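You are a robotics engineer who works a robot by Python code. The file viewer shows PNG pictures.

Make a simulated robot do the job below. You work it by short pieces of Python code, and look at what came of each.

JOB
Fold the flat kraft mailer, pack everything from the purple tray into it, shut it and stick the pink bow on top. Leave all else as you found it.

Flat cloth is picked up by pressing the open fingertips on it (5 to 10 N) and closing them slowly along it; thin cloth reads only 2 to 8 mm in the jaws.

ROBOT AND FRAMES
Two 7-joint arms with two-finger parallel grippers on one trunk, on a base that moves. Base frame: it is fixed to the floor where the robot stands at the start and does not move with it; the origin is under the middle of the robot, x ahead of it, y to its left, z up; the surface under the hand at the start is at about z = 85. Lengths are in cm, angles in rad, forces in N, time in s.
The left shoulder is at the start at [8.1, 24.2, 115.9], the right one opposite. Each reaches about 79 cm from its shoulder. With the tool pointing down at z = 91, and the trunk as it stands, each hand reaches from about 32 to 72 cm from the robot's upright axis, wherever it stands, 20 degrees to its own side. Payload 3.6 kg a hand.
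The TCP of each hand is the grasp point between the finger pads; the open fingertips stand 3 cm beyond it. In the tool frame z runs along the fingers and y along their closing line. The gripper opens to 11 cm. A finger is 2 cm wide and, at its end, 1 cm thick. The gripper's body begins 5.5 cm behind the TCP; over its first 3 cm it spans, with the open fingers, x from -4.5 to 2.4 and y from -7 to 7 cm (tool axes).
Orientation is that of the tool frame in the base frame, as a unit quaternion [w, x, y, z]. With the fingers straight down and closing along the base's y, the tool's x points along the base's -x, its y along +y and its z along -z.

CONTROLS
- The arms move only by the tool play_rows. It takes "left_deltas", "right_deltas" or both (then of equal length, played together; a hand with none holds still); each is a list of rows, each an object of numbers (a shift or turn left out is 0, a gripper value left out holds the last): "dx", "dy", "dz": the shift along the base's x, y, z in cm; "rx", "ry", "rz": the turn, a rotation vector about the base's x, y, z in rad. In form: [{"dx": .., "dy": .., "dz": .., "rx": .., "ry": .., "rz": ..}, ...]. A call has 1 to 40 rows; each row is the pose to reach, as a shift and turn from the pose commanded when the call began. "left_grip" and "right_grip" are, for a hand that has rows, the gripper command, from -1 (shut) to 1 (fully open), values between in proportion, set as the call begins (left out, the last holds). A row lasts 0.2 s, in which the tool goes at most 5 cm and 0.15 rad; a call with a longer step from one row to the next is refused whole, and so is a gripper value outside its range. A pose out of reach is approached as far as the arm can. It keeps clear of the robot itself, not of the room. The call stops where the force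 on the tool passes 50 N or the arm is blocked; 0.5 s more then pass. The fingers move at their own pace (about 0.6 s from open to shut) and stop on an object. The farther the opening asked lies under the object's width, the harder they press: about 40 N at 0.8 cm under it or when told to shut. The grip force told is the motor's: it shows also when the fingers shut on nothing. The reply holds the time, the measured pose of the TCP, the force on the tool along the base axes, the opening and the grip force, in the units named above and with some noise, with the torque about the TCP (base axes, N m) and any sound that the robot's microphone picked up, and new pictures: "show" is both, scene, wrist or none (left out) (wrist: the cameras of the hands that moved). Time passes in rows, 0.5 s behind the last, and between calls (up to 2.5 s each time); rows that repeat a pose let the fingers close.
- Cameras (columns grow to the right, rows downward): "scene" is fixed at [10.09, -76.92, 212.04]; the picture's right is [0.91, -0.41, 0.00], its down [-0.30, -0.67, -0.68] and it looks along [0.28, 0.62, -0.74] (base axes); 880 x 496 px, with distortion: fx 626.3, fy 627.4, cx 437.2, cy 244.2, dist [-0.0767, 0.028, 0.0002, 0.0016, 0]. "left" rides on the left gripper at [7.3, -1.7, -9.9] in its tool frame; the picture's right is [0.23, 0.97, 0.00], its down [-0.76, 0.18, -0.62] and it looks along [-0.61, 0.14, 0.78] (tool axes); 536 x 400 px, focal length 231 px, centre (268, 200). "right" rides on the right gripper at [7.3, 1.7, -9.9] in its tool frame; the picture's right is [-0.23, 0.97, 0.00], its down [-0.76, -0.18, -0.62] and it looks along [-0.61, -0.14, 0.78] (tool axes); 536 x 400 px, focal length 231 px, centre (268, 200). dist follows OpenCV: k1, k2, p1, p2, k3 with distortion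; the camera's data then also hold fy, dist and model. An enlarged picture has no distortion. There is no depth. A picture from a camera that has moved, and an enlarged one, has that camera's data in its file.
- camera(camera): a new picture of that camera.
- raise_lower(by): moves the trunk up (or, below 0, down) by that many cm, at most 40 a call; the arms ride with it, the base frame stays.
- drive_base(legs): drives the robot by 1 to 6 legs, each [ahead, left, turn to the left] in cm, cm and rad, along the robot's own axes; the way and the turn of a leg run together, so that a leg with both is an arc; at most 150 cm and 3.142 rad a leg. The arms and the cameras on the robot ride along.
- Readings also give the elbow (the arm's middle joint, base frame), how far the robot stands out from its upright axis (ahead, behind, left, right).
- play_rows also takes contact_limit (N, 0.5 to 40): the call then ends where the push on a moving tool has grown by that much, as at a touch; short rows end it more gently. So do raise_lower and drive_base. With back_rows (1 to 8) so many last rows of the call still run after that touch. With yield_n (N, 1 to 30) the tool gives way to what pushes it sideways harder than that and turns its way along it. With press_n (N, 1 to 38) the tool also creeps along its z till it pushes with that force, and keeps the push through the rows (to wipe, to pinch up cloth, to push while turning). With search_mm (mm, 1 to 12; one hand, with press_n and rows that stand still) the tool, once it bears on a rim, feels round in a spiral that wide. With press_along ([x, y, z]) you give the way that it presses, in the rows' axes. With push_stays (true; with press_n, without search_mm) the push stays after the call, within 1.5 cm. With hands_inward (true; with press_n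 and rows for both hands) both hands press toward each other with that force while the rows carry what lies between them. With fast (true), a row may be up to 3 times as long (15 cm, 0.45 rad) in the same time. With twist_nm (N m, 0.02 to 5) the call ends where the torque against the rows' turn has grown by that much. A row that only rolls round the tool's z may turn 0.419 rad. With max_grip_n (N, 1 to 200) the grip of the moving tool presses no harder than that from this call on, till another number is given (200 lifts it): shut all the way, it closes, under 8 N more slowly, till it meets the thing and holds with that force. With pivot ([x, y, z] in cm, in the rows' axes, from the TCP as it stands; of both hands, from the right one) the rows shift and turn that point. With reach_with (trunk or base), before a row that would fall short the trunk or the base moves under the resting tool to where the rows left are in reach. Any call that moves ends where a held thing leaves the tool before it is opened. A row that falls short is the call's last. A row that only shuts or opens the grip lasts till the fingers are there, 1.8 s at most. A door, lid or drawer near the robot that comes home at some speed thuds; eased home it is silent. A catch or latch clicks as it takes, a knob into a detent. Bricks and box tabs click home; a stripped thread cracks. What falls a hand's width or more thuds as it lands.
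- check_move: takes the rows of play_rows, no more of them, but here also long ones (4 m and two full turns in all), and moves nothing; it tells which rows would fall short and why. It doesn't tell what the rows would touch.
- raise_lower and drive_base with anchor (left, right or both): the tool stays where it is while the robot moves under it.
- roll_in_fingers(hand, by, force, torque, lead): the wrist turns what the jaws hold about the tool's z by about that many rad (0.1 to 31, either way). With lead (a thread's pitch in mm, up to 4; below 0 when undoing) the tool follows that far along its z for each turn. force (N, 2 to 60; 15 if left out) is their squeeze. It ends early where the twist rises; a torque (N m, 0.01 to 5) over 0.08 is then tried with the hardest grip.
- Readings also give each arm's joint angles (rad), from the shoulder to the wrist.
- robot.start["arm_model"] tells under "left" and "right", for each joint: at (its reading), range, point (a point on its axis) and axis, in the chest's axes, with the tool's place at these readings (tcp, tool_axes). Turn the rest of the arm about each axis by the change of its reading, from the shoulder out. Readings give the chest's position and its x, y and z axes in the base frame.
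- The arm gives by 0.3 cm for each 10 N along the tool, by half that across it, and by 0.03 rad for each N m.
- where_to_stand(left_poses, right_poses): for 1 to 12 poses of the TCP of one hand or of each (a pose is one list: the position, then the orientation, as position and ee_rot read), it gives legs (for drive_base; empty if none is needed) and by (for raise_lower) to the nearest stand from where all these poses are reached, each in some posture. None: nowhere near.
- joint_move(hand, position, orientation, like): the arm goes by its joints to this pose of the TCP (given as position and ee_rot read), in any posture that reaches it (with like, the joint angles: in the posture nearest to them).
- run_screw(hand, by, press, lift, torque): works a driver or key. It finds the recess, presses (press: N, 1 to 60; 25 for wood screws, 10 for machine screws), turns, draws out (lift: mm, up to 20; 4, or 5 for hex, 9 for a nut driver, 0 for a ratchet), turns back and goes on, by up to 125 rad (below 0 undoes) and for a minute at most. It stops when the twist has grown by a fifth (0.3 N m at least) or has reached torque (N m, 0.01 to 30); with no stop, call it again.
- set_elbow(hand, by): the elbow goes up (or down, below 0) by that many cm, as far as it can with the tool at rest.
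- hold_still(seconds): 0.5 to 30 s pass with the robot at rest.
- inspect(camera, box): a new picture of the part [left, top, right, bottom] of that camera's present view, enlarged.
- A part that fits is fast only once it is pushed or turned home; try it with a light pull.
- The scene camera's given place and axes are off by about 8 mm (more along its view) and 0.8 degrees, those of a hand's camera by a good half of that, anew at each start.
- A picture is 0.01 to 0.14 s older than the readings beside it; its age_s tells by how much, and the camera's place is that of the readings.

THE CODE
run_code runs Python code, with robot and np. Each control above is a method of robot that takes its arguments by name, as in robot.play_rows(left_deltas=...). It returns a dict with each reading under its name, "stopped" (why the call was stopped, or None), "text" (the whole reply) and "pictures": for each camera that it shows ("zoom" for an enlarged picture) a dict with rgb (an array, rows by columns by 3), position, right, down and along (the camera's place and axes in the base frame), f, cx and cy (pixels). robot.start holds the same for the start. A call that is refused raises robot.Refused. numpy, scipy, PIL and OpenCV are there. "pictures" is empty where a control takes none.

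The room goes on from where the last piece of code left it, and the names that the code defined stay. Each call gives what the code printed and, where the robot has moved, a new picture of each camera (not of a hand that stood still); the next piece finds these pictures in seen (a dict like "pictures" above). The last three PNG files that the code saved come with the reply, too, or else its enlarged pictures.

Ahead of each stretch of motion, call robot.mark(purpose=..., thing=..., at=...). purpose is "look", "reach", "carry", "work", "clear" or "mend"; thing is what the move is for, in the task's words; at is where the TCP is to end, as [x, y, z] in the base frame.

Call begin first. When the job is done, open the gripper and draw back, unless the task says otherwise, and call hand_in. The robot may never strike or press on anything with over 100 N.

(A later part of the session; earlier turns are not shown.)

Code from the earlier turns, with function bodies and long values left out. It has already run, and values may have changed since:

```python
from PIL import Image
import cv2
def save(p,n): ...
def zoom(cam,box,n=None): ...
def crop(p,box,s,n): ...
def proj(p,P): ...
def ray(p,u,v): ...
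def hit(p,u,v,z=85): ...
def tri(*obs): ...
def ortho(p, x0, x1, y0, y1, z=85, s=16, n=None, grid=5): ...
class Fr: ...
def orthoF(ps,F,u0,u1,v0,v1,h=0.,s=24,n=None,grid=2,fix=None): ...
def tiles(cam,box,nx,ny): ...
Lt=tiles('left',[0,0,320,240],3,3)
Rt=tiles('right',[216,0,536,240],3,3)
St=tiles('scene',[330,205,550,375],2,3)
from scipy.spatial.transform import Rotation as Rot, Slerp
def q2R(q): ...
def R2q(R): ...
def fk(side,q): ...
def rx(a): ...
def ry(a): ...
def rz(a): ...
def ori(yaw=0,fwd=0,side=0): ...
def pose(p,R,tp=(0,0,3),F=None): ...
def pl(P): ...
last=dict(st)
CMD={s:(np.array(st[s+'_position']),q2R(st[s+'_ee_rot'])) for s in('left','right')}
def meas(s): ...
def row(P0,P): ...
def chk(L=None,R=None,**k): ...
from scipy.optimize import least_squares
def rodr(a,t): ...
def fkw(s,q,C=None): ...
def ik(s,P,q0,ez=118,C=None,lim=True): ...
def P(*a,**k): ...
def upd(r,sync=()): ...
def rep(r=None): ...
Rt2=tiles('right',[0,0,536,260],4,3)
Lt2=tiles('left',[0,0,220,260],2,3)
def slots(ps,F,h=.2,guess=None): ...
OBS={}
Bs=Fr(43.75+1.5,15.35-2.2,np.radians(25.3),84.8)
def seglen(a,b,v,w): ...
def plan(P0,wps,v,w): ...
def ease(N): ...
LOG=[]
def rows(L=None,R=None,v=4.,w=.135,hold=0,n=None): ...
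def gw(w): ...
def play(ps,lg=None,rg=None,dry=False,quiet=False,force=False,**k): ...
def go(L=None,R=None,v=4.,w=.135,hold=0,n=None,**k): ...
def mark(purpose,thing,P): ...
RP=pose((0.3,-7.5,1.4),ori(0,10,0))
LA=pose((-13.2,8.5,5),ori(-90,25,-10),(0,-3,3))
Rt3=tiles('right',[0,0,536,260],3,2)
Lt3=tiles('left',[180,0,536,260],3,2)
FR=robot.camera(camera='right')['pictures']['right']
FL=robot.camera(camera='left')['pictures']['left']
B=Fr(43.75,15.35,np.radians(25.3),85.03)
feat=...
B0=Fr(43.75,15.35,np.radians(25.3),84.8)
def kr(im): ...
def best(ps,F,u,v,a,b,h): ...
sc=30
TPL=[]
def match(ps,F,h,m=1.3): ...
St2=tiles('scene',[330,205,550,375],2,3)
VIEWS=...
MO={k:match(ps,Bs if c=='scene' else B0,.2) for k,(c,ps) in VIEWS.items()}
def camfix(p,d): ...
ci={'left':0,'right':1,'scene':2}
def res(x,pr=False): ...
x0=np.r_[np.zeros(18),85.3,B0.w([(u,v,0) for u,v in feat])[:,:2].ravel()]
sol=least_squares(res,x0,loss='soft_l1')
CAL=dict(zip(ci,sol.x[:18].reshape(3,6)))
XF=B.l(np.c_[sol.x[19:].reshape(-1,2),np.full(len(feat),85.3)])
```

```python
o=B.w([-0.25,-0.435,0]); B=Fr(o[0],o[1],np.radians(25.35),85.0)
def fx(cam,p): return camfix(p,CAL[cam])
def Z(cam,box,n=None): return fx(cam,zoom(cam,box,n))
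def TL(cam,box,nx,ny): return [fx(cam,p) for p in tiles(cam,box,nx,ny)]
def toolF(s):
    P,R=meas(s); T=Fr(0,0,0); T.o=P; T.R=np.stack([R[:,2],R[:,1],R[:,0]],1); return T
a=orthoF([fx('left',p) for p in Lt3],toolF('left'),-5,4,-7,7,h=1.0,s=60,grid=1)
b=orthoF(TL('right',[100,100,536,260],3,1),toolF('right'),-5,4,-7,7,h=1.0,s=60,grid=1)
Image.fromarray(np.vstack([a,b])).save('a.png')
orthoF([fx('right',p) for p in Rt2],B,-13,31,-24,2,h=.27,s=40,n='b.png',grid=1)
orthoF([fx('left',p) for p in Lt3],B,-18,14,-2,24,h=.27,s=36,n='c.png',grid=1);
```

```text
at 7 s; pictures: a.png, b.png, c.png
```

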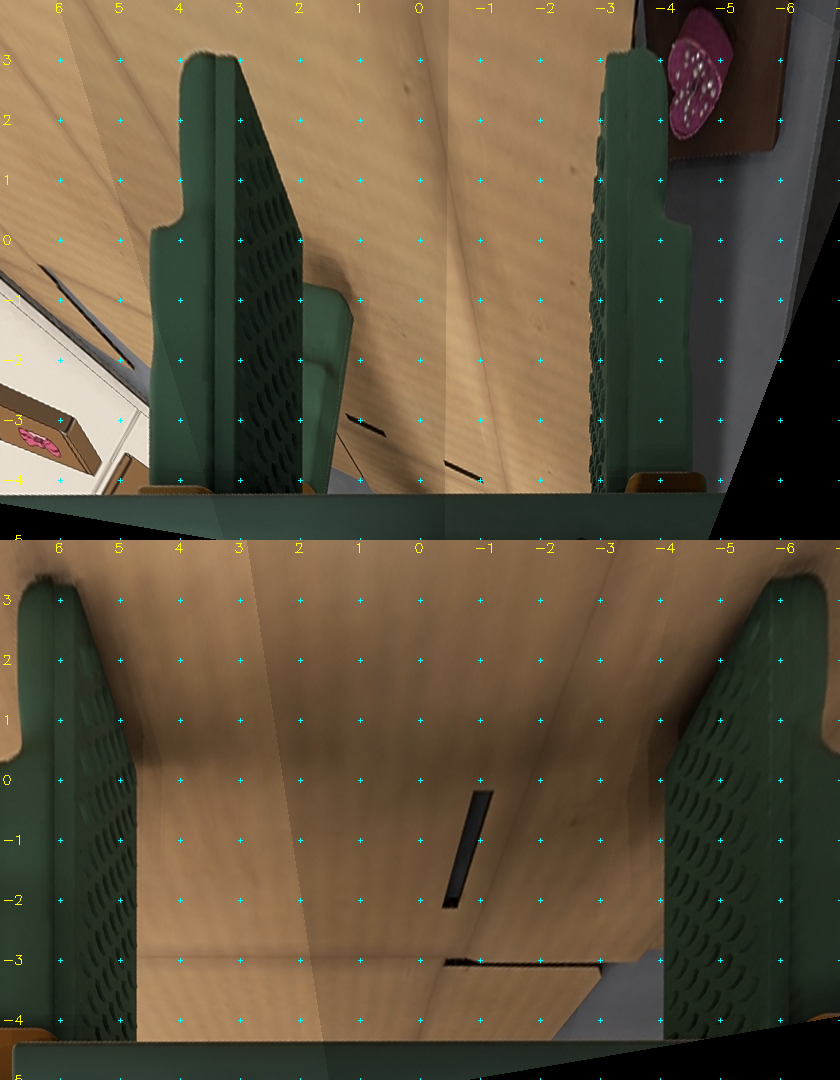

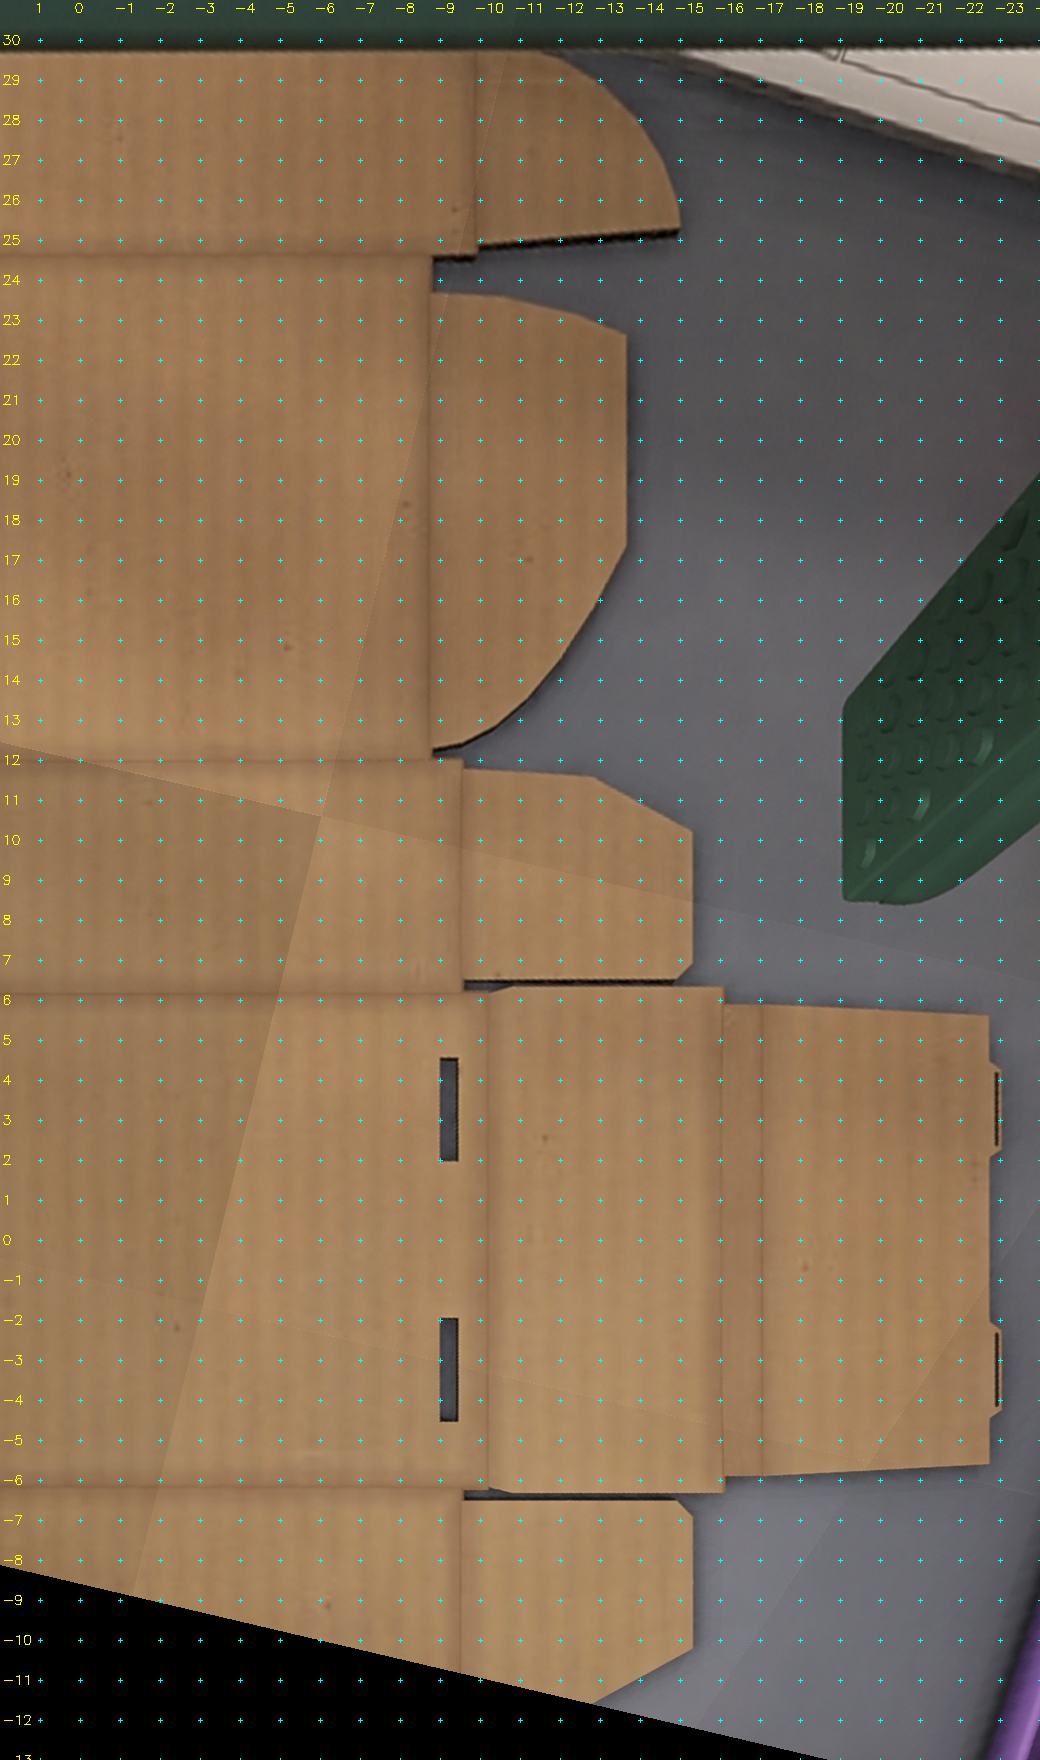

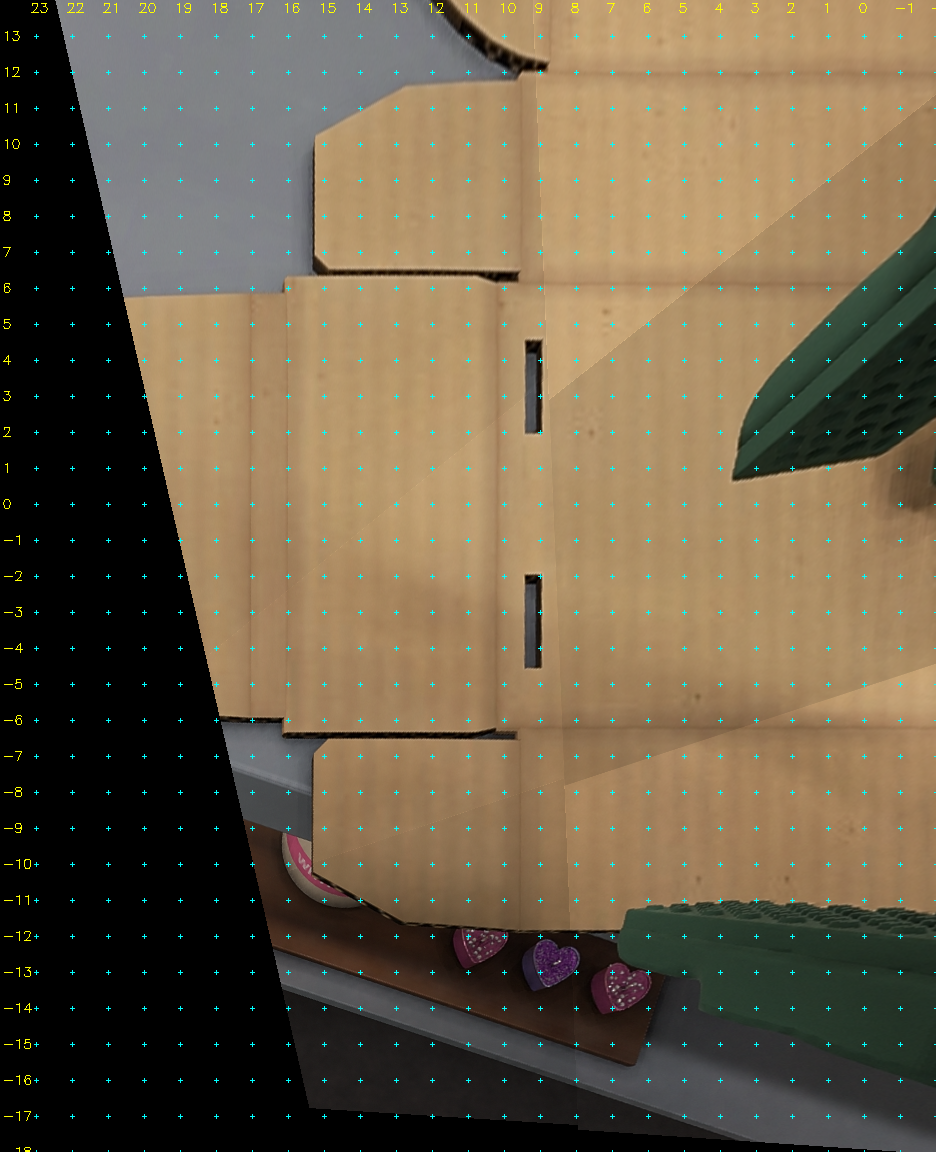

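```python
FO=[]
Rn=zoom('right',[100,100,536,260]); Ln=Lt3[0]
for s,p,lst in(('left',Ln,[(3.05,3.05,1,1),(3.1,-3.1,1,-1),(0.05,1.97,-1,1)]),('right',Rn,[(3.22,5.75,1,1),(3.33,-5.8,1,-1),(0.05,4.72,-1,1),(0.1,-4.08,-1,-1)])):
    T=toolF(s); w=last[s+'_grip_width']
    for z,y,sx,sy in lst: FO.append((s,p,proj(fx(s,p),T.w([z,y,1.0])),T,sx,sy*w/2))
for k in MO:
    for i in(6,9,15): MO[k].pop(i,None)
tcpz=last['right_position'][2]
def res2(x,pr=False):
    hx,tz=x[-2:]; o=res(x[:-2],pr); o[-1]=(x[18]-(tcpz-tz*.985-hx*.174+.03))/.04
    D=x[:18].reshape(3,6); e=[]
    for s,p,uv,T,sx,y in FO:
        q=camfix(p,D[ci[s]]); X=T.w([tz,y,sx*hx]); d=X-q['position']
        e+=list((proj(q,X)-uv)/q['f']*(d@q['along'])/.03)
    if pr: print(np.round(np.array(e)*.03,2))
    return np.r_[o,e,(hx-1)/.05,(tz-3)/.08]
sol2=least_squares(res2,np.r_[sol.x,1,3],loss='soft_l1'); res2(sol2.x,True)
print(sol2.x[:18].reshape(3,6).round(4),sol2.x[18],sol2.x[-2:])
XF=B.l(np.c_[sol2.x[19:-2].reshape(-1,2),np.full(len(feat),85.3)]); print(XF[[0,1,2,3,4,5,10,11],:2].round(2))
```

```text
L0 [ 0.02 -0.01  0.01 -0.03 -0.   -0.06 -0.01 -0.03 -0.   -0.04  0.01  0.01
  0.01 -0.    0.01 -0.04  0.01  0.03 -0.    0.02 -0.02  0.03]
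L1 [-0.01  0.01 -0.01  0.01 -0.04 -0.01 -0.03  0.07 -0.05  0.07]
L2 [ 0.   -0.02 -0.02 -0.05 -0.   -0.06  0.05 -0.01 -0.04 -0.01 -0.01  0.03
 -0.02 -0.02  0.02  0.05 -0.01 -0.04]
R0 [-0.03  0.01 -0.05 -0.01 -0.02 -0.02 -0.   -0.03  0.07 -0.06 -0.02 -0.03
 -0.01 -0.04 -0.07 -0.01]
R1 [ 0.01  0.02  0.02  0.02  0.    0.02  0.    0.03  0.03  0.01  0.    0.06
  0.02  0.   -0.02  0.03 -0.01 -0.01 -0.03  0.02  0.02  0.01  0.03  0.
  0.    0.03  0.02  0.02 -0.    0.01  0.02  0.04 -0.02 -0.04 -0.01  0.05]
R2 [ 0.05 -0.02  0.05 -0.01  0.02 -0.02  0.02  0.03  0.    0.04  0.05 -0.06
  0.02  0.    0.02  0.01]
S [-0.    0.    0.    0.02 -0.03  0.02 -0.02  0.03 -0.01  0.02 -0.01  0.02
  0.02  0.   -0.01  0.01 -0.01 -0.   -0.   -0.04 -0.01 -0.03  0.   -0.01
  0.01 -0.  ]
S2 [-0.    0.    0.02 -0.01  0.02  0.02 -0.01  0.02 -0.01  0.02  0.02  0.
 -0.01  0.01 -0.01 -0.   -0.   -0.04  0.01 -0.    0.   -0.01  0.01 -0.03
  0.01 -0.  ]
[-0.03 -0.03  0.08  0.01 -0.05  0.01 -0.08  0.04  0.19  0.02 -0.07  0.03
  0.23  0.  ]
[[-0.2003  0.2491 -1.0405 -0.0043 -0.0014 -0.0031]
 [-0.4463  0.3316  0.1037  0.0083 -0.0049  0.0026]
 [ 0.3011 -0.0325 -0.5439  0.0048 -0.0136  0.0068]] 85.22431007092095 [0.98365766 3.02500345]
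[[  3.32   9.14]
 [ -3.19   9.14]
 [  3.35  -9.26]
 [ -3.15  -9.28]
 [  5.67  22.6 ]
 [  5.7  -22.73]
 [ 25.37  14.89]
 [ 25.35 -14.94]]
at 7 s; pictures: 109_zoom.png
```

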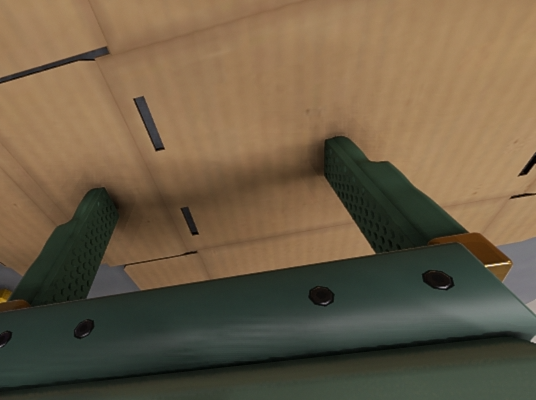

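```python
CAL=dict(zip(ci,sol2.x[:18].reshape(3,6)))
o=B.w([0.08,-0.06,0]); B=Fr(o[0],o[1],np.radians(25.42),85.0); TH=.23
OF=ori(-90,25,-10)
def fwp(phi,r):
    a=np.radians(phi); return (-6.19-r*np.cos(a)-.11*np.sin(a),9.2,.11+r*np.sin(a)-.11*np.cos(a))
c=(0,-3,1.2); tp=(0,-3,3)
W=[pose((-13.4,9.2,1.9),OF,c),pose((-12.25,9.2,0.0),OF,c)]
mark('reach','front wall of the mailer',W[-1]); go(W,v=2.2,quiet=True)
W=[pose(fwp(p,5.68),OF,c) for p in(0,12,24,36,48,60)]+[pose(fwp(p,r),OF,tp) for p,r in((70,3.95),(82,4.1),(94,4.2),(106,4.3))]
mark('work','front wall of the mailer',W[-1]); go(W,v=1.0,hold=2,contact_limit=12);
```

```text
left tip [-2.57  9.49  5.65] F [-4.8  2.9  0.9] T [ 0.11  0.17 -0.1 ] w 6.01 gf 1.8 q [ 1.12  0.58 -1.1   2.23  1.51 -2.12  0.54] el [ 11.  43. 101.]
right tip [ 0.48 -7.03  0.44] F [ 3.3 -0.8  8.3] T [-0.09 -0.07 -0.16] w 10.99 gf 0.0 q [ 1.85  0.39 -1.98  1.82 -2.15  1.38 -2.05] el [ 48. -20. 118.]
  | left joints allow a turn about the tool's z of: [3.491, -2.443]
at 13 s; pictures: scene, left
```

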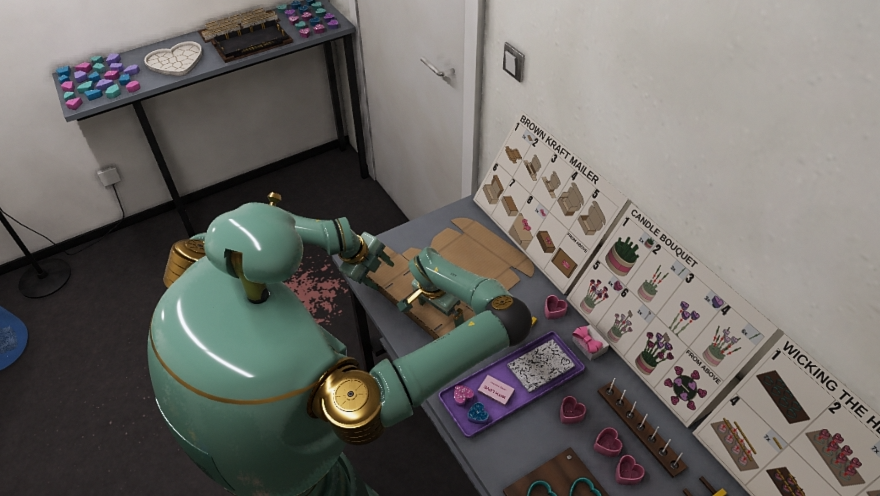

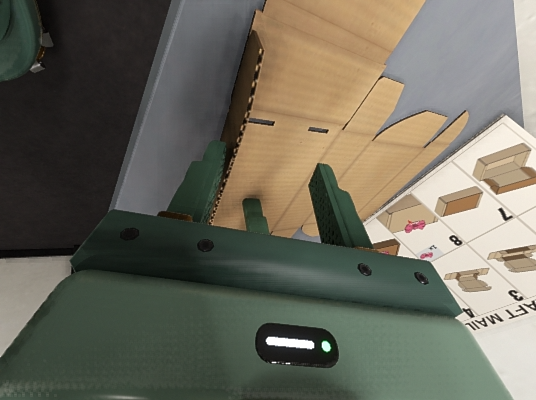

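```python
Lt4=TL('left',[180,0,536,260],3,2); Rt4=TL('right',[0,0,536,260],3,2); St4=TL('scene',[330,205,550,375],2,3)
orthoF(Lt4,B,-14,32,-12,28,h=.23,n='a.png',s=22); orthoF(St4,B,-14,34,-28,28,h=.23,n='b.png',s=20)
save(robot.camera(camera='right')['pictures']['right'],'c.png')
```

```text
at 13 s; pictures: a.png, b.png, c.png
```

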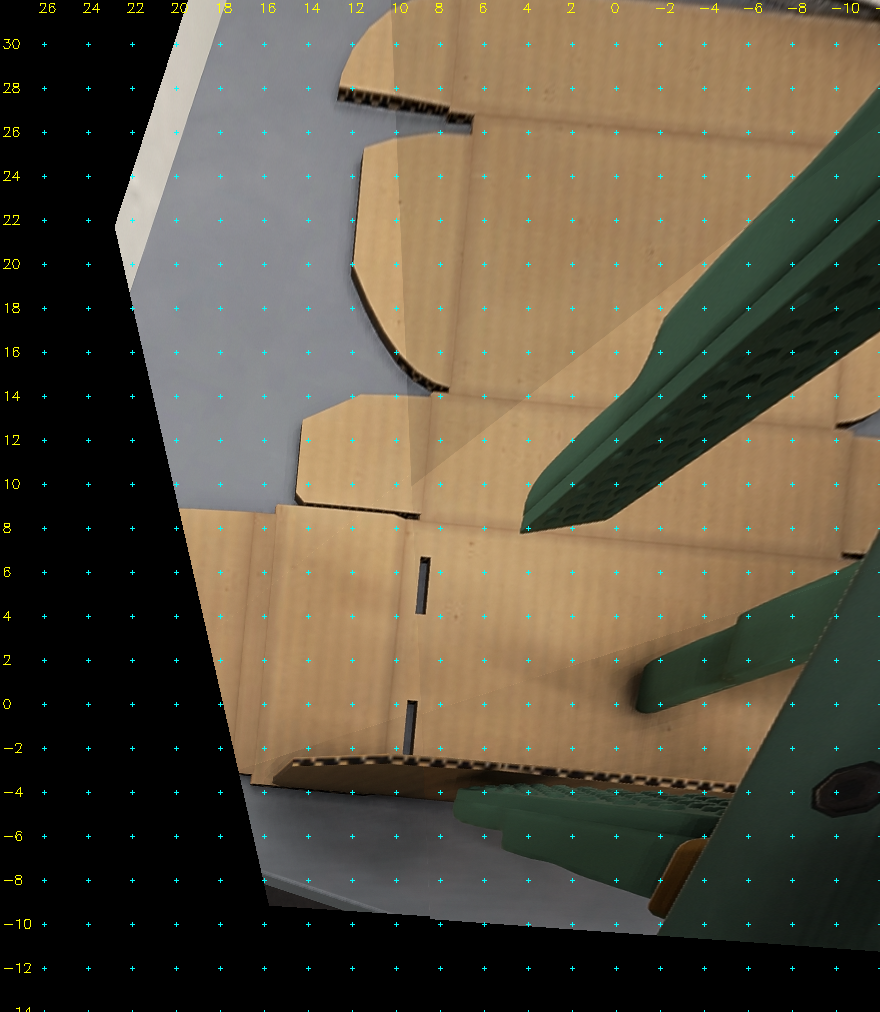

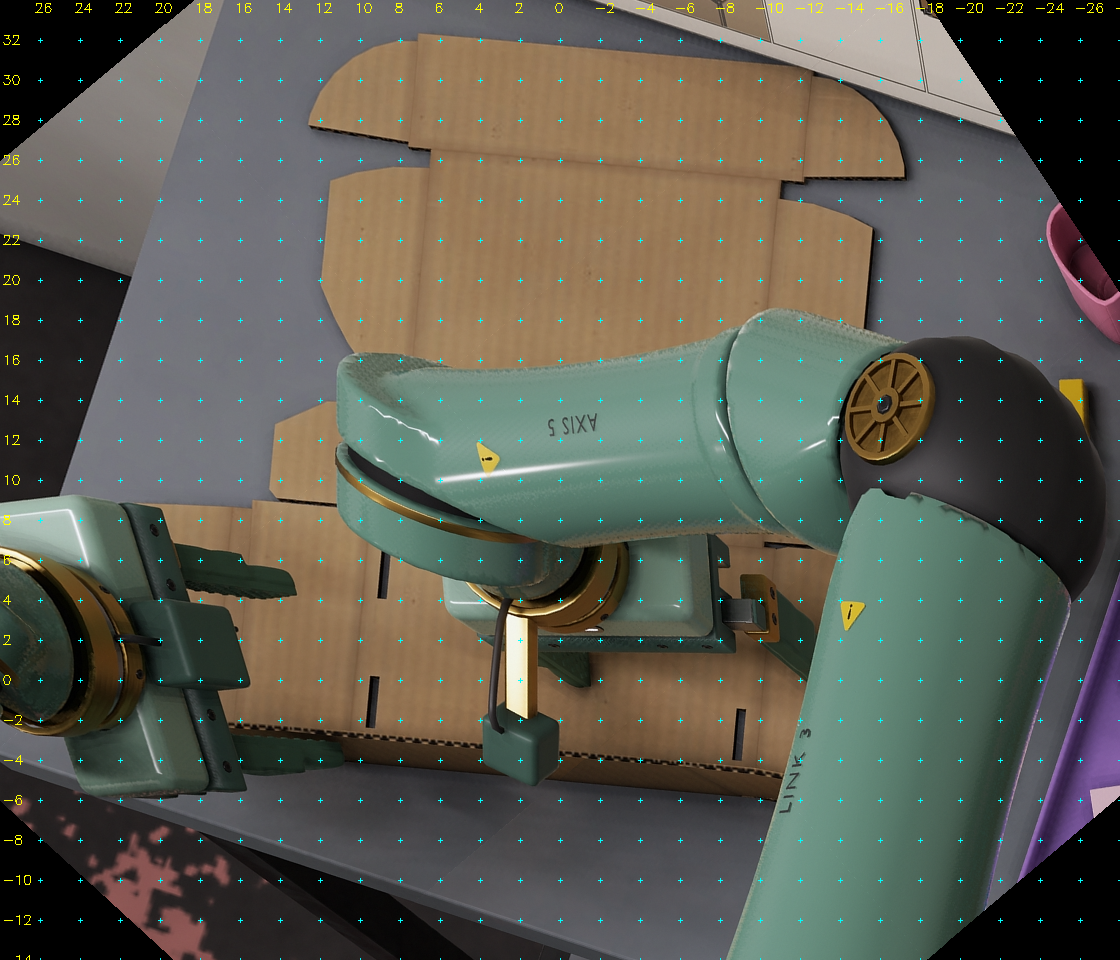

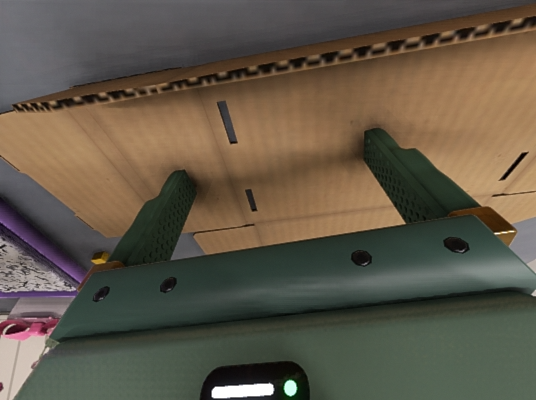

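```python
def mir(pts): return [(a,-b) for a,b in pts]
PAN={'base':(None,None,None,[(-6.19,-10.2),(-6.19,10.2),(6.19,10.2),(6.19,-10.2)]),
'F':('base',(-6.19,0),(-1,0),[(-6.19,-9.56),(-6.19,9.56),(-11.85,9.56),(-11.85,-9.56)]),
'K':('base',(6.19,0),(1,0),[(6.19,-9.56),(6.19,9.56),(12,9.56),(12,-9.56)]),
'lid':('K',(12,0),(1,0),[(12,-8.75),(12,8.75),(24.63,8.75),(24.63,-8.75)]),
'T':('lid',(24.63,0),(1,0),[(24.63,-9.92),(24.63,9.92),(30.35,9.92),(30.35,-9.92)])}
for sd,sg in(('L',1),('R',-1)):
    m=(lambda p:p) if sg>0 else mir
    PAN['FE'+sd]=('F',(0,9.56*sg),(0,sg),m([(-6.5,9.56),(-6.5,14.9),(-6.9,15.3),(-10.2,15.3),(-11.6,12.8),(-11.75,9.56)]))
    PAN['KE'+sd]=('K',(0,9.56*sg),(0,sg),m([(6.5,9.56),(6.5,14.9),(6.9,15.3),(10.2,15.3),(11.6,12.85),(11.8,9.56)]))
    PAN['W'+sd]=('lid',(0,8.75*sg),(0,sg),m([(12.25,8.75),(12.5,9.8),(13.4,11.1),(15,12.35),(17.35,13.65),(22.6,13.65),(23.2,12.3),(23.6,10.6),(23.7,8.75)]))
    PAN['C'+sd]=('T',(0,9.92*sg),(0,sg),m([(24.87,9.92),(25.27,15.0),(26.6,14.7),(28,14),(29.1,12.8),(29.75,11.4),(29.95,9.92)]))
    PAN['O'+sd]=('base',(0,10.2*sg),(0,sg),m([(-6.19,10.2),(-6.33,10.9),(-6.33,16.08),(6.33,16.08),(6.33,10.9),(6.19,10.2)]))
    PAN['S'+sd]=('O'+sd,(0,16.08*sg),(0,sg),m([(-5.9,16.08),(-5.9,17.05),(5.9,17.05),(5.9,16.08)]))
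    PAN['I'+sd]=('S'+sd,(0,17.05*sg),(0,sg),m([(-5.87,17.05),(-5.6,22.72),(-4.4,22.72),(-4.2,23),(-2.25,23),(-2.05,22.72),(2.05,22.72),(2.25,23),(4.2,23),(4.4,22.72),(5.6,22.72),(5.87,17.05)]))
HH=TH/2
def ptf(nm,A):
    par,c,n,_=PAN[nm]
    if par is None: return np.eye(3),np.zeros(3)
    R,t=ptf(par,A); ax=np.cross([n[0],n[1],0],[0,0,1.]); Ri=rodr(ax,np.radians(A.get(nm,0))); c=np.array([c[0],c[1],HH])
    return R@Ri,R@(c-Ri@c)+t
def pp(nm,A,u,v,h=None):
    R,t=ptf(nm,A); return R@np.array([u,v,TH/2 if h is None else h])+t
def overlay(p,A,F=None,n=None,only=None,s=1.,hs=None):
    F=F or B; im=np.ascontiguousarray(cv2.resize(p['rgb'],None,fx=s,fy=s,interpolation=cv2.INTER_CUBIC))
    for nm in (only or PAN):
        for h,col in (hs or ((TH,(0,255,255)),)):
            X=np.array([pp(nm,A,u,v,h) for u,v in PAN[nm][3]]); X=np.vstack([X,X[:1]])
            X=np.vstack([np.linspace(X[i],X[i+1],8) for i in range(len(X)-1)]); uv=proj(p,F.w(X))*s-.5
            for a,b in zip(uv[:-1],uv[1:]):
                if np.abs(np.r_[a,b]).max()<5000: cv2.line(im,tuple(np.round(a*16).astype(int)),tuple(np.round(b*16).astype(int)),col,1,cv2.LINE_AA,4)
    if n: Image.fromarray(im).save(n)
    return im
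def fitslots(pss,F,it=2):
    for _ in range(it):
        a=[];b=[]
        for ps in pss:
            for k,v in slots(ps,F,h=TH).items():
                X=np.array([3.255*k[0],9.2*k[1]])
                if abs(v[3][1]-2.57)<.2 and v[3][0]<.7: a.append(X); b.append(v[2][:2])
        a=np.array(a);b=np.array(b); ac,bc=a.mean(0),b.mean(0)
        th=np.arctan2(np.sum((a-ac)[:,0]*(b-bc)[:,1]-(a-ac)[:,1]*(b-bc)[:,0]),np.sum((a-ac)*(b-bc)))
        R2=rz(np.degrees(th))[:2,:2]; t=bc-R2@ac; o=F.w([t[0],t[1],0]); F=Fr(o[0],o[1],F.a+th,F.o[2])
    print('slots',len(a),'res',np.abs(b-(a@R2.T+t)).max().round(2),F.o.round(2),np.degrees(F.a).round(2)); return F
def shift(F,du,dv,da):
    o=F.w([du,dv,0]); return Fr(o[0],o[1],F.a+np.radians(da),F.o[2])
Bold=B
B=fitslots([Lt4,Rt4,St4],shift(B,1.3,0,-5.3))
def full(cam): return fx(cam,robot.camera(camera=cam)['pictures'][cam])
A={'F':84}
overlay(Z('left',[170,0,470,260]),A,n='a.png',s=2); overlay(full('right'),A,n='b.png',s=2); rep();
```

```text
slots 2 res 0.01 [45.03 15.31 85.  ] 20.34
left tip [-4.72  9.21  5.65] F [-5.   2.5  0.9] T [ 0.1   0.18 -0.1 ] w 6.01 gf 1.8 q [ 1.12  0.58 -1.1   2.23  1.51 -2.12  0.54] el [ 11.  43. 101.]
right tip [-0.22 -6.98  0.44] F [ 3.3 -0.5  8.3] T [-0.08 -0.08 -0.16] w 10.99 gf 0.0 q [ 1.85  0.39 -1.98  1.82 -2.15  1.38 -2.05] el [ 48. -20. 118.]
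  | left joints allow a turn about the tool's z of: [3.491, -2.443]
at 13 s; pictures: a.png, b.png
```

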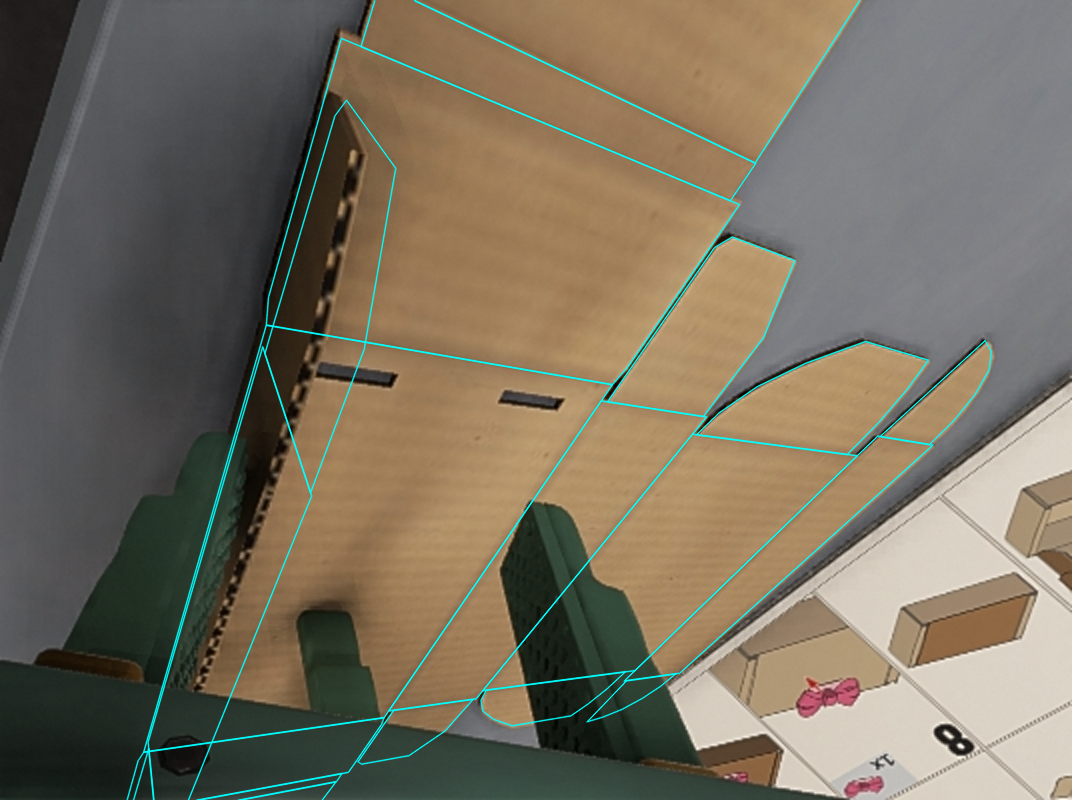

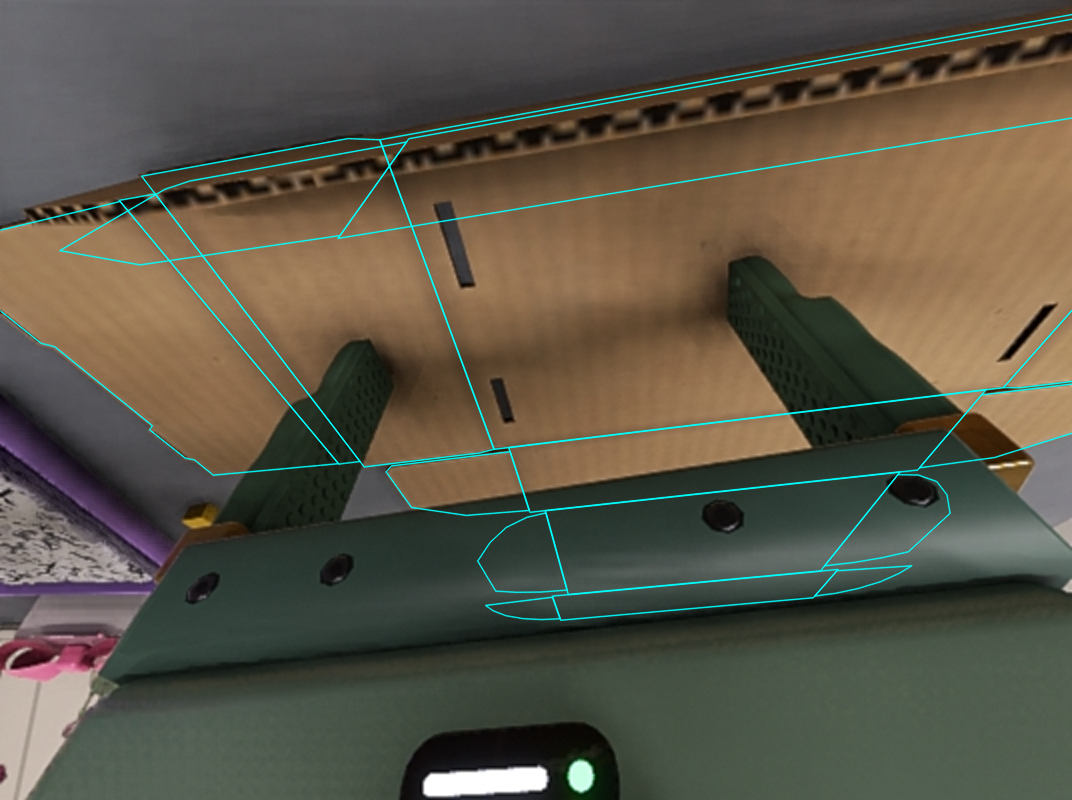

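```python
mark('work','flat kraft mailer',CMD['right'])
r=play({'right':[CMD['right']]*4},press_n=24,press_along=[0,0,-1],push_stays=True)
OF=ori(-90,25,-10)
def fwp(phi,r,v=8.2):
    a=np.radians(phi); return (-6.19-r*np.cos(a)-.11*np.sin(a),v,.11+r*np.sin(a)-.11*np.cos(a))
W=[pose(fwp(p,r,v),OF,tp) for p,r,v in((88,4.45,8.8),(98,4.5,8.6),(109,4.55,8.6),(120,4.6,8.6))]
mark('work','front wall of the mailer',W[-1]); go(W,v=0.7,hold=3,contact_limit=12);
```

```text
left tip [-4.73  9.19  5.64] F [-3.4  2.9  0.1] T [ 0.12  0.15 -0.08] w 6.0 gf 1.3 q [ 1.11  0.58 -1.1   2.23  1.51 -2.12  0.54] el [ 11.  43. 101.]
right tip [-0.23 -6.98  0.42] F [ 5.2 -2.8 23.9] T [-0.18 -0.04 -0.1 ] w 10.99 gf 0.0 q [ 1.85  0.39 -1.98  1.82 -2.15  1.38 -2.04] el [ 48. -20. 118.]
  | right joints allow a turn about the tool's z of: [5.585, -1.047]
left tip [-1.55  8.85  5.57] F [-5.  -0.6  0.1] T [-0.02  0.19  0.06] w 6.05 gf 2.2 q [ 1.11  0.55 -1.05  2.11  1.48 -2.01  0.3 ] el [ 11.  43. 100.]
right tip [-0.22 -6.98  0.42] F [ 3.7 -2.4 22.7] T [-0.21 -0.06 -0.17] w 10.99 gf 0.0 q [ 1.85  0.39 -1.98  1.82 -2.15  1.38 -2.04] el [ 48. -20. 118.]
  | left joints allow a turn about the tool's z of: [3.316, -2.618]
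at 16 s; pictures: scene, left
```

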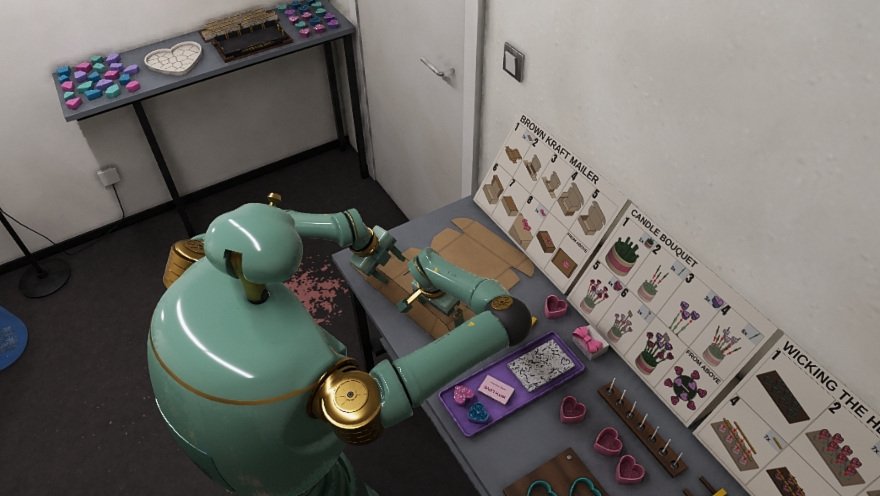

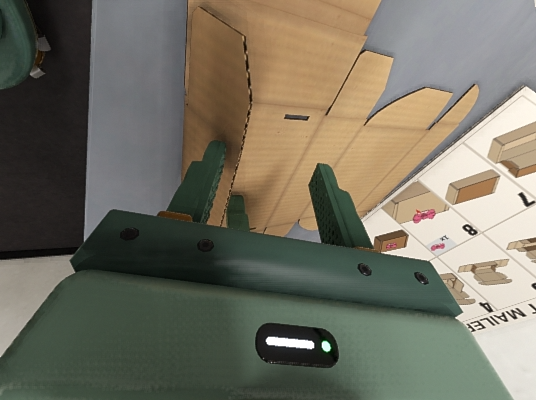

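```python
overlay(Z('left',[150,0,450,260]),{'F':120},n='a.png',s=1.6)
W=[pose(fwp(p,r,8.6),OF,tp) for p,r in((100,4.6),(80,4.6),(62,4.6))]
mark('clear','front wall of the mailer',W[-1]); go(W,v=1.5,hold=2);
p=Z('left',[150,0,450,260]); overlay(p,{'F':90},n='b.png',s=1.6)
```

```text
left tip [-5.77  8.72  5.47] F [-0.1 -0.2  0.1] T [ 0.   -0.02  0.01] w 5.98 gf 0.1 q [ 1.08  0.59 -1.08  2.27  1.5  -2.08  0.45] el [ 10.  43. 100.]
right tip [-0.21 -6.98  0.42] F [ 2.9 -2.8 22.6] T [-0.18 -0.04 -0.11] w 10.99 gf 0.0 q [ 1.85  0.39 -1.98  1.82 -2.15  1.38 -2.04] el [ 48. -20. 118.]
  | left joints allow a turn about the tool's z of: [3.491, -2.443]
at 18 s; pictures: scene, left, a.png, b.png
```

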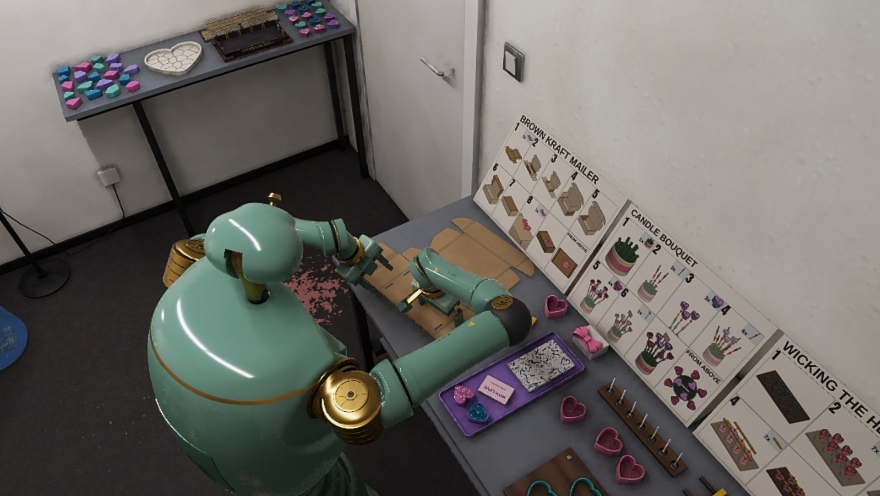

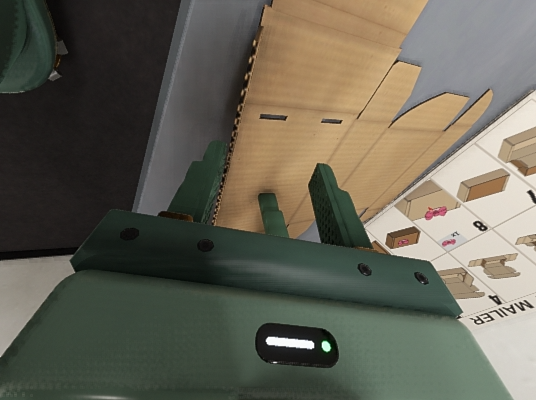

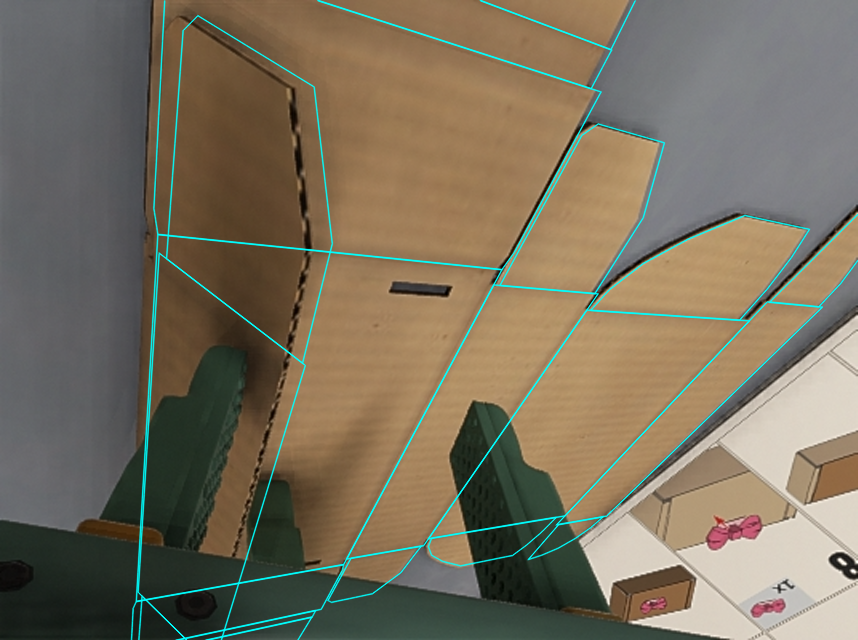

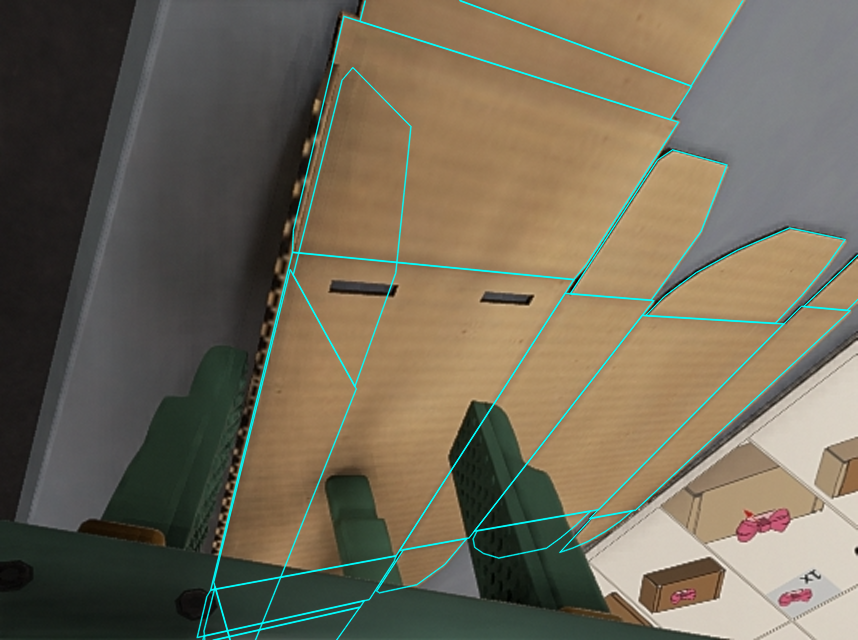

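```python
def angfit(p,uv,nm,A,e0,e1,h=None,F=None,rng=(-60,200)):
    F=F or B; d=ray(p,*uv); best=[]
    for a in np.arange(*rng,.25):
        A2=dict(A); A2[nm]=a; a0=F.w(pp(nm,A2,*e0,h)); a1=F.w(pp(nm,A2,*e1,h)); n=np.cross(d,a1-a0); n/=np.linalg.norm(n)
        best.append((abs((a0-p['position'])@n),a))
    return min(best)[1]
print('rest',angfit(p,(268/1.6,350/1.6),'F',{},(-11.85,9),(-11.85,-9),rng=(30,100)))
W=[pose(fwp(p_,r,8.4),OF,tp) for p_,r in((80,4.6),(100,4.6),(115,4.6),(130,4.6),(143,4.6))]
mark('work','front wall of the mailer',W[-1]); go(W,v=1.0,hold=3,contact_limit=14);
pa=Z('left',[150,0,450,260]); overlay(pa,{'F':139},n='a.png',s=1.6)
W=[pose(fwp(p_,r,8.4),OF,tp) for p_,r in((120,4.6),(100,4.6),(85,4.6),(70,4.7))]
mark('clear','front wall of the mailer',W[-1]); go(W,v=1.5,hold=2);
p=Z('left',[150,0,450,260]); overlay(p,{'F':85},n='b.png',s=1.6)
```

```text
rest 65.25
STOPPED: stopped in row 9 (left hand): the force on the tool changed by as much as was asked; the commanded pose now lies on the row's line, as far along as the tool got
left tip [-0.6   8.55  4.92] F [-3.9  1.   1.5] T [0.07 0.18 0.  ] w 6.02 gf 1.3 q [ 1.09  0.52 -1.03  2.06  1.46 -2.    0.26] el [ 12.  42. 100.]
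right tip [-0.22 -6.98  0.42] F [ 5.  -2.4 26.3] T [-0.19  0.07 -0.19] w 10.99 gf 0.0 q [ 1.84  0.39 -1.98  1.81 -2.15  1.38 -2.05] el [ 48. -20. 118.]
  | left joints allow a turn about the tool's z of: [3.316, -2.793]
  | stopped in row 9 (left hand): the force on the tool changed by as much as was asked; the commanded pose now lies on the row's line, as far along as the tool got
left tip [-5.13  8.59  5.75] F [0.8 0.  0.5] T [ 0.02  0.03 -0.03] w 6.01 gf 0.1 q [ 1.09  0.58 -1.08  2.24  1.49 -2.08  0.43] el [ 10.  43. 100.]
right tip [-0.22 -6.98  0.41] F [ 3.2 -2.1 25.9] T [-0.17 -0.03 -0.2 ] w 10.99 gf 0.1 q [ 1.84  0.39 -1.98  1.82 -2.16  1.38 -2.04] el [ 48. -20. 118.]
  | left joints allow a turn about the tool's z of: [3.491, -2.443]
at 23 s; pictures: scene, left, a.png, b.png
```

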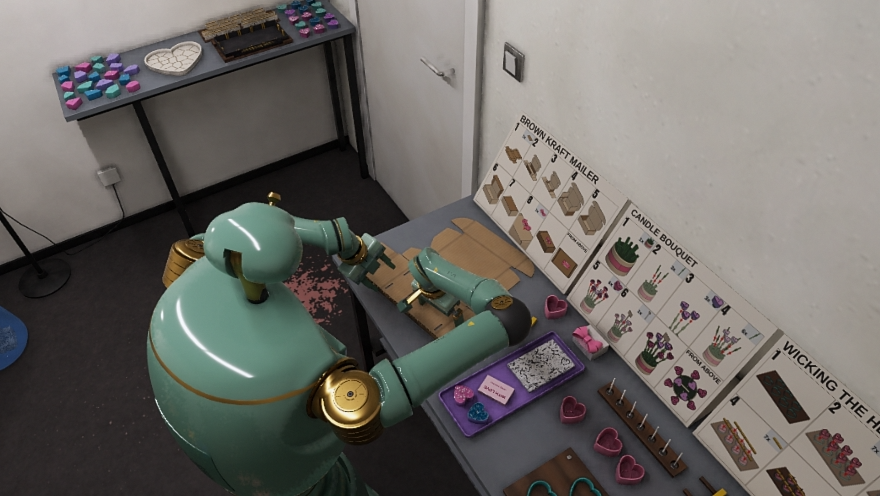

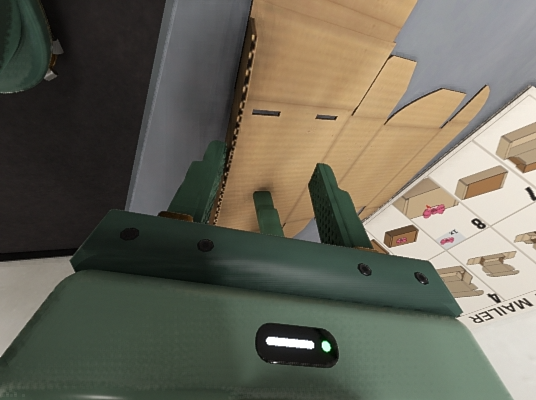

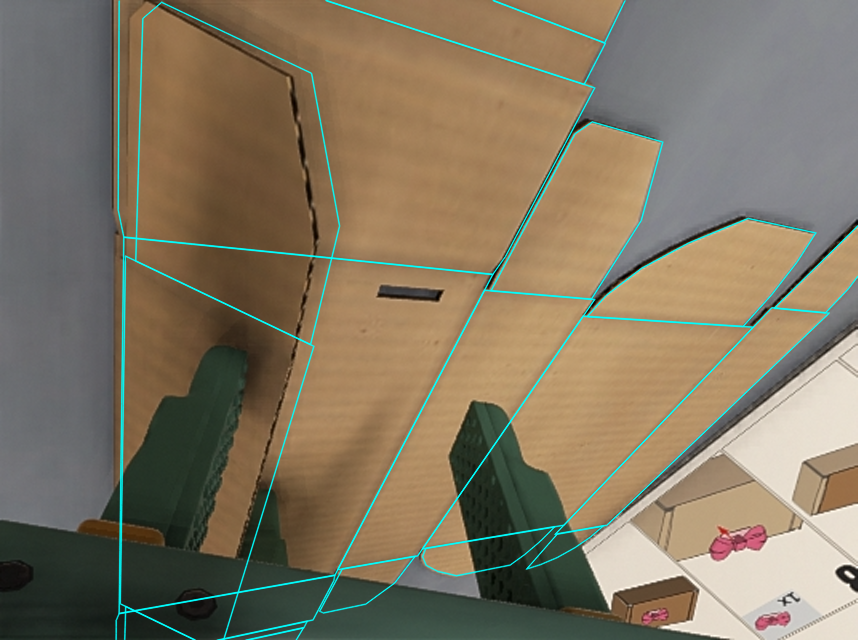

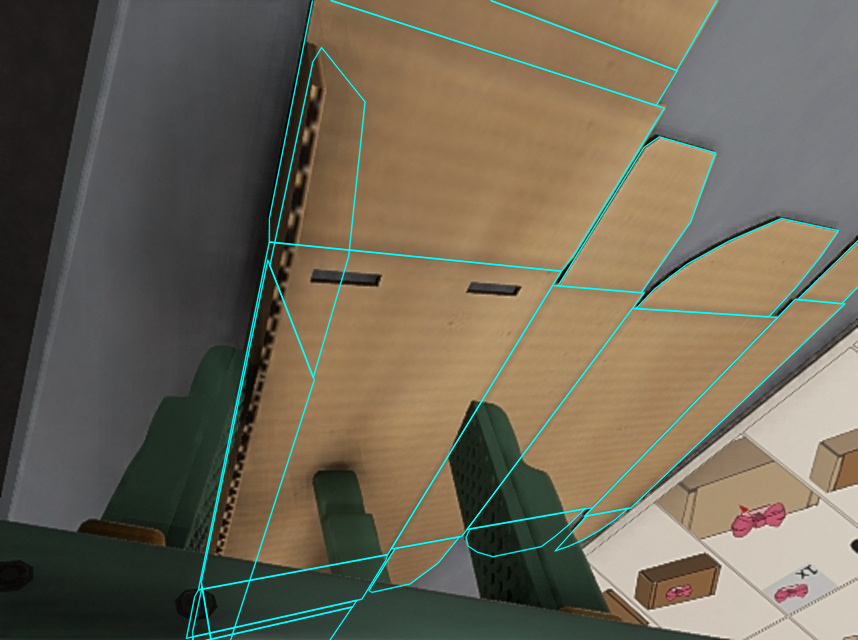

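```python
print('max',angfit(pa,(313/1.6,240/1.6),'F',{},(-11.85,9),(-11.85,-9),rng=(100,170)),'rest',angfit(p,(272/1.6,300/1.6),'F',{},(-11.85,9),(-11.85,-9),rng=(30,100)))
Wf=Fr(0,0,0,85.)
a=orthoF([fx('left',q) for q in Lt],Wf,24,80,20,50,h=0,s=16,grid=5)
b=orthoF(TL('scene',[320,190,540,375],2,3),Wf,24,80,-5,50,h=0,s=16,grid=5)
Image.fromarray(np.hstack([a,b])).save('a.png')
B=fitslots([TL('left',[200,60,400,260],1,1),TL('right',[150,60,350,260],1,1)],B)
```

```text
max 121.25 rest 71.0
slots 4 res 0.02 [45.04 15.31 85.  ] 20.29
at 23 s; pictures: a.png
```

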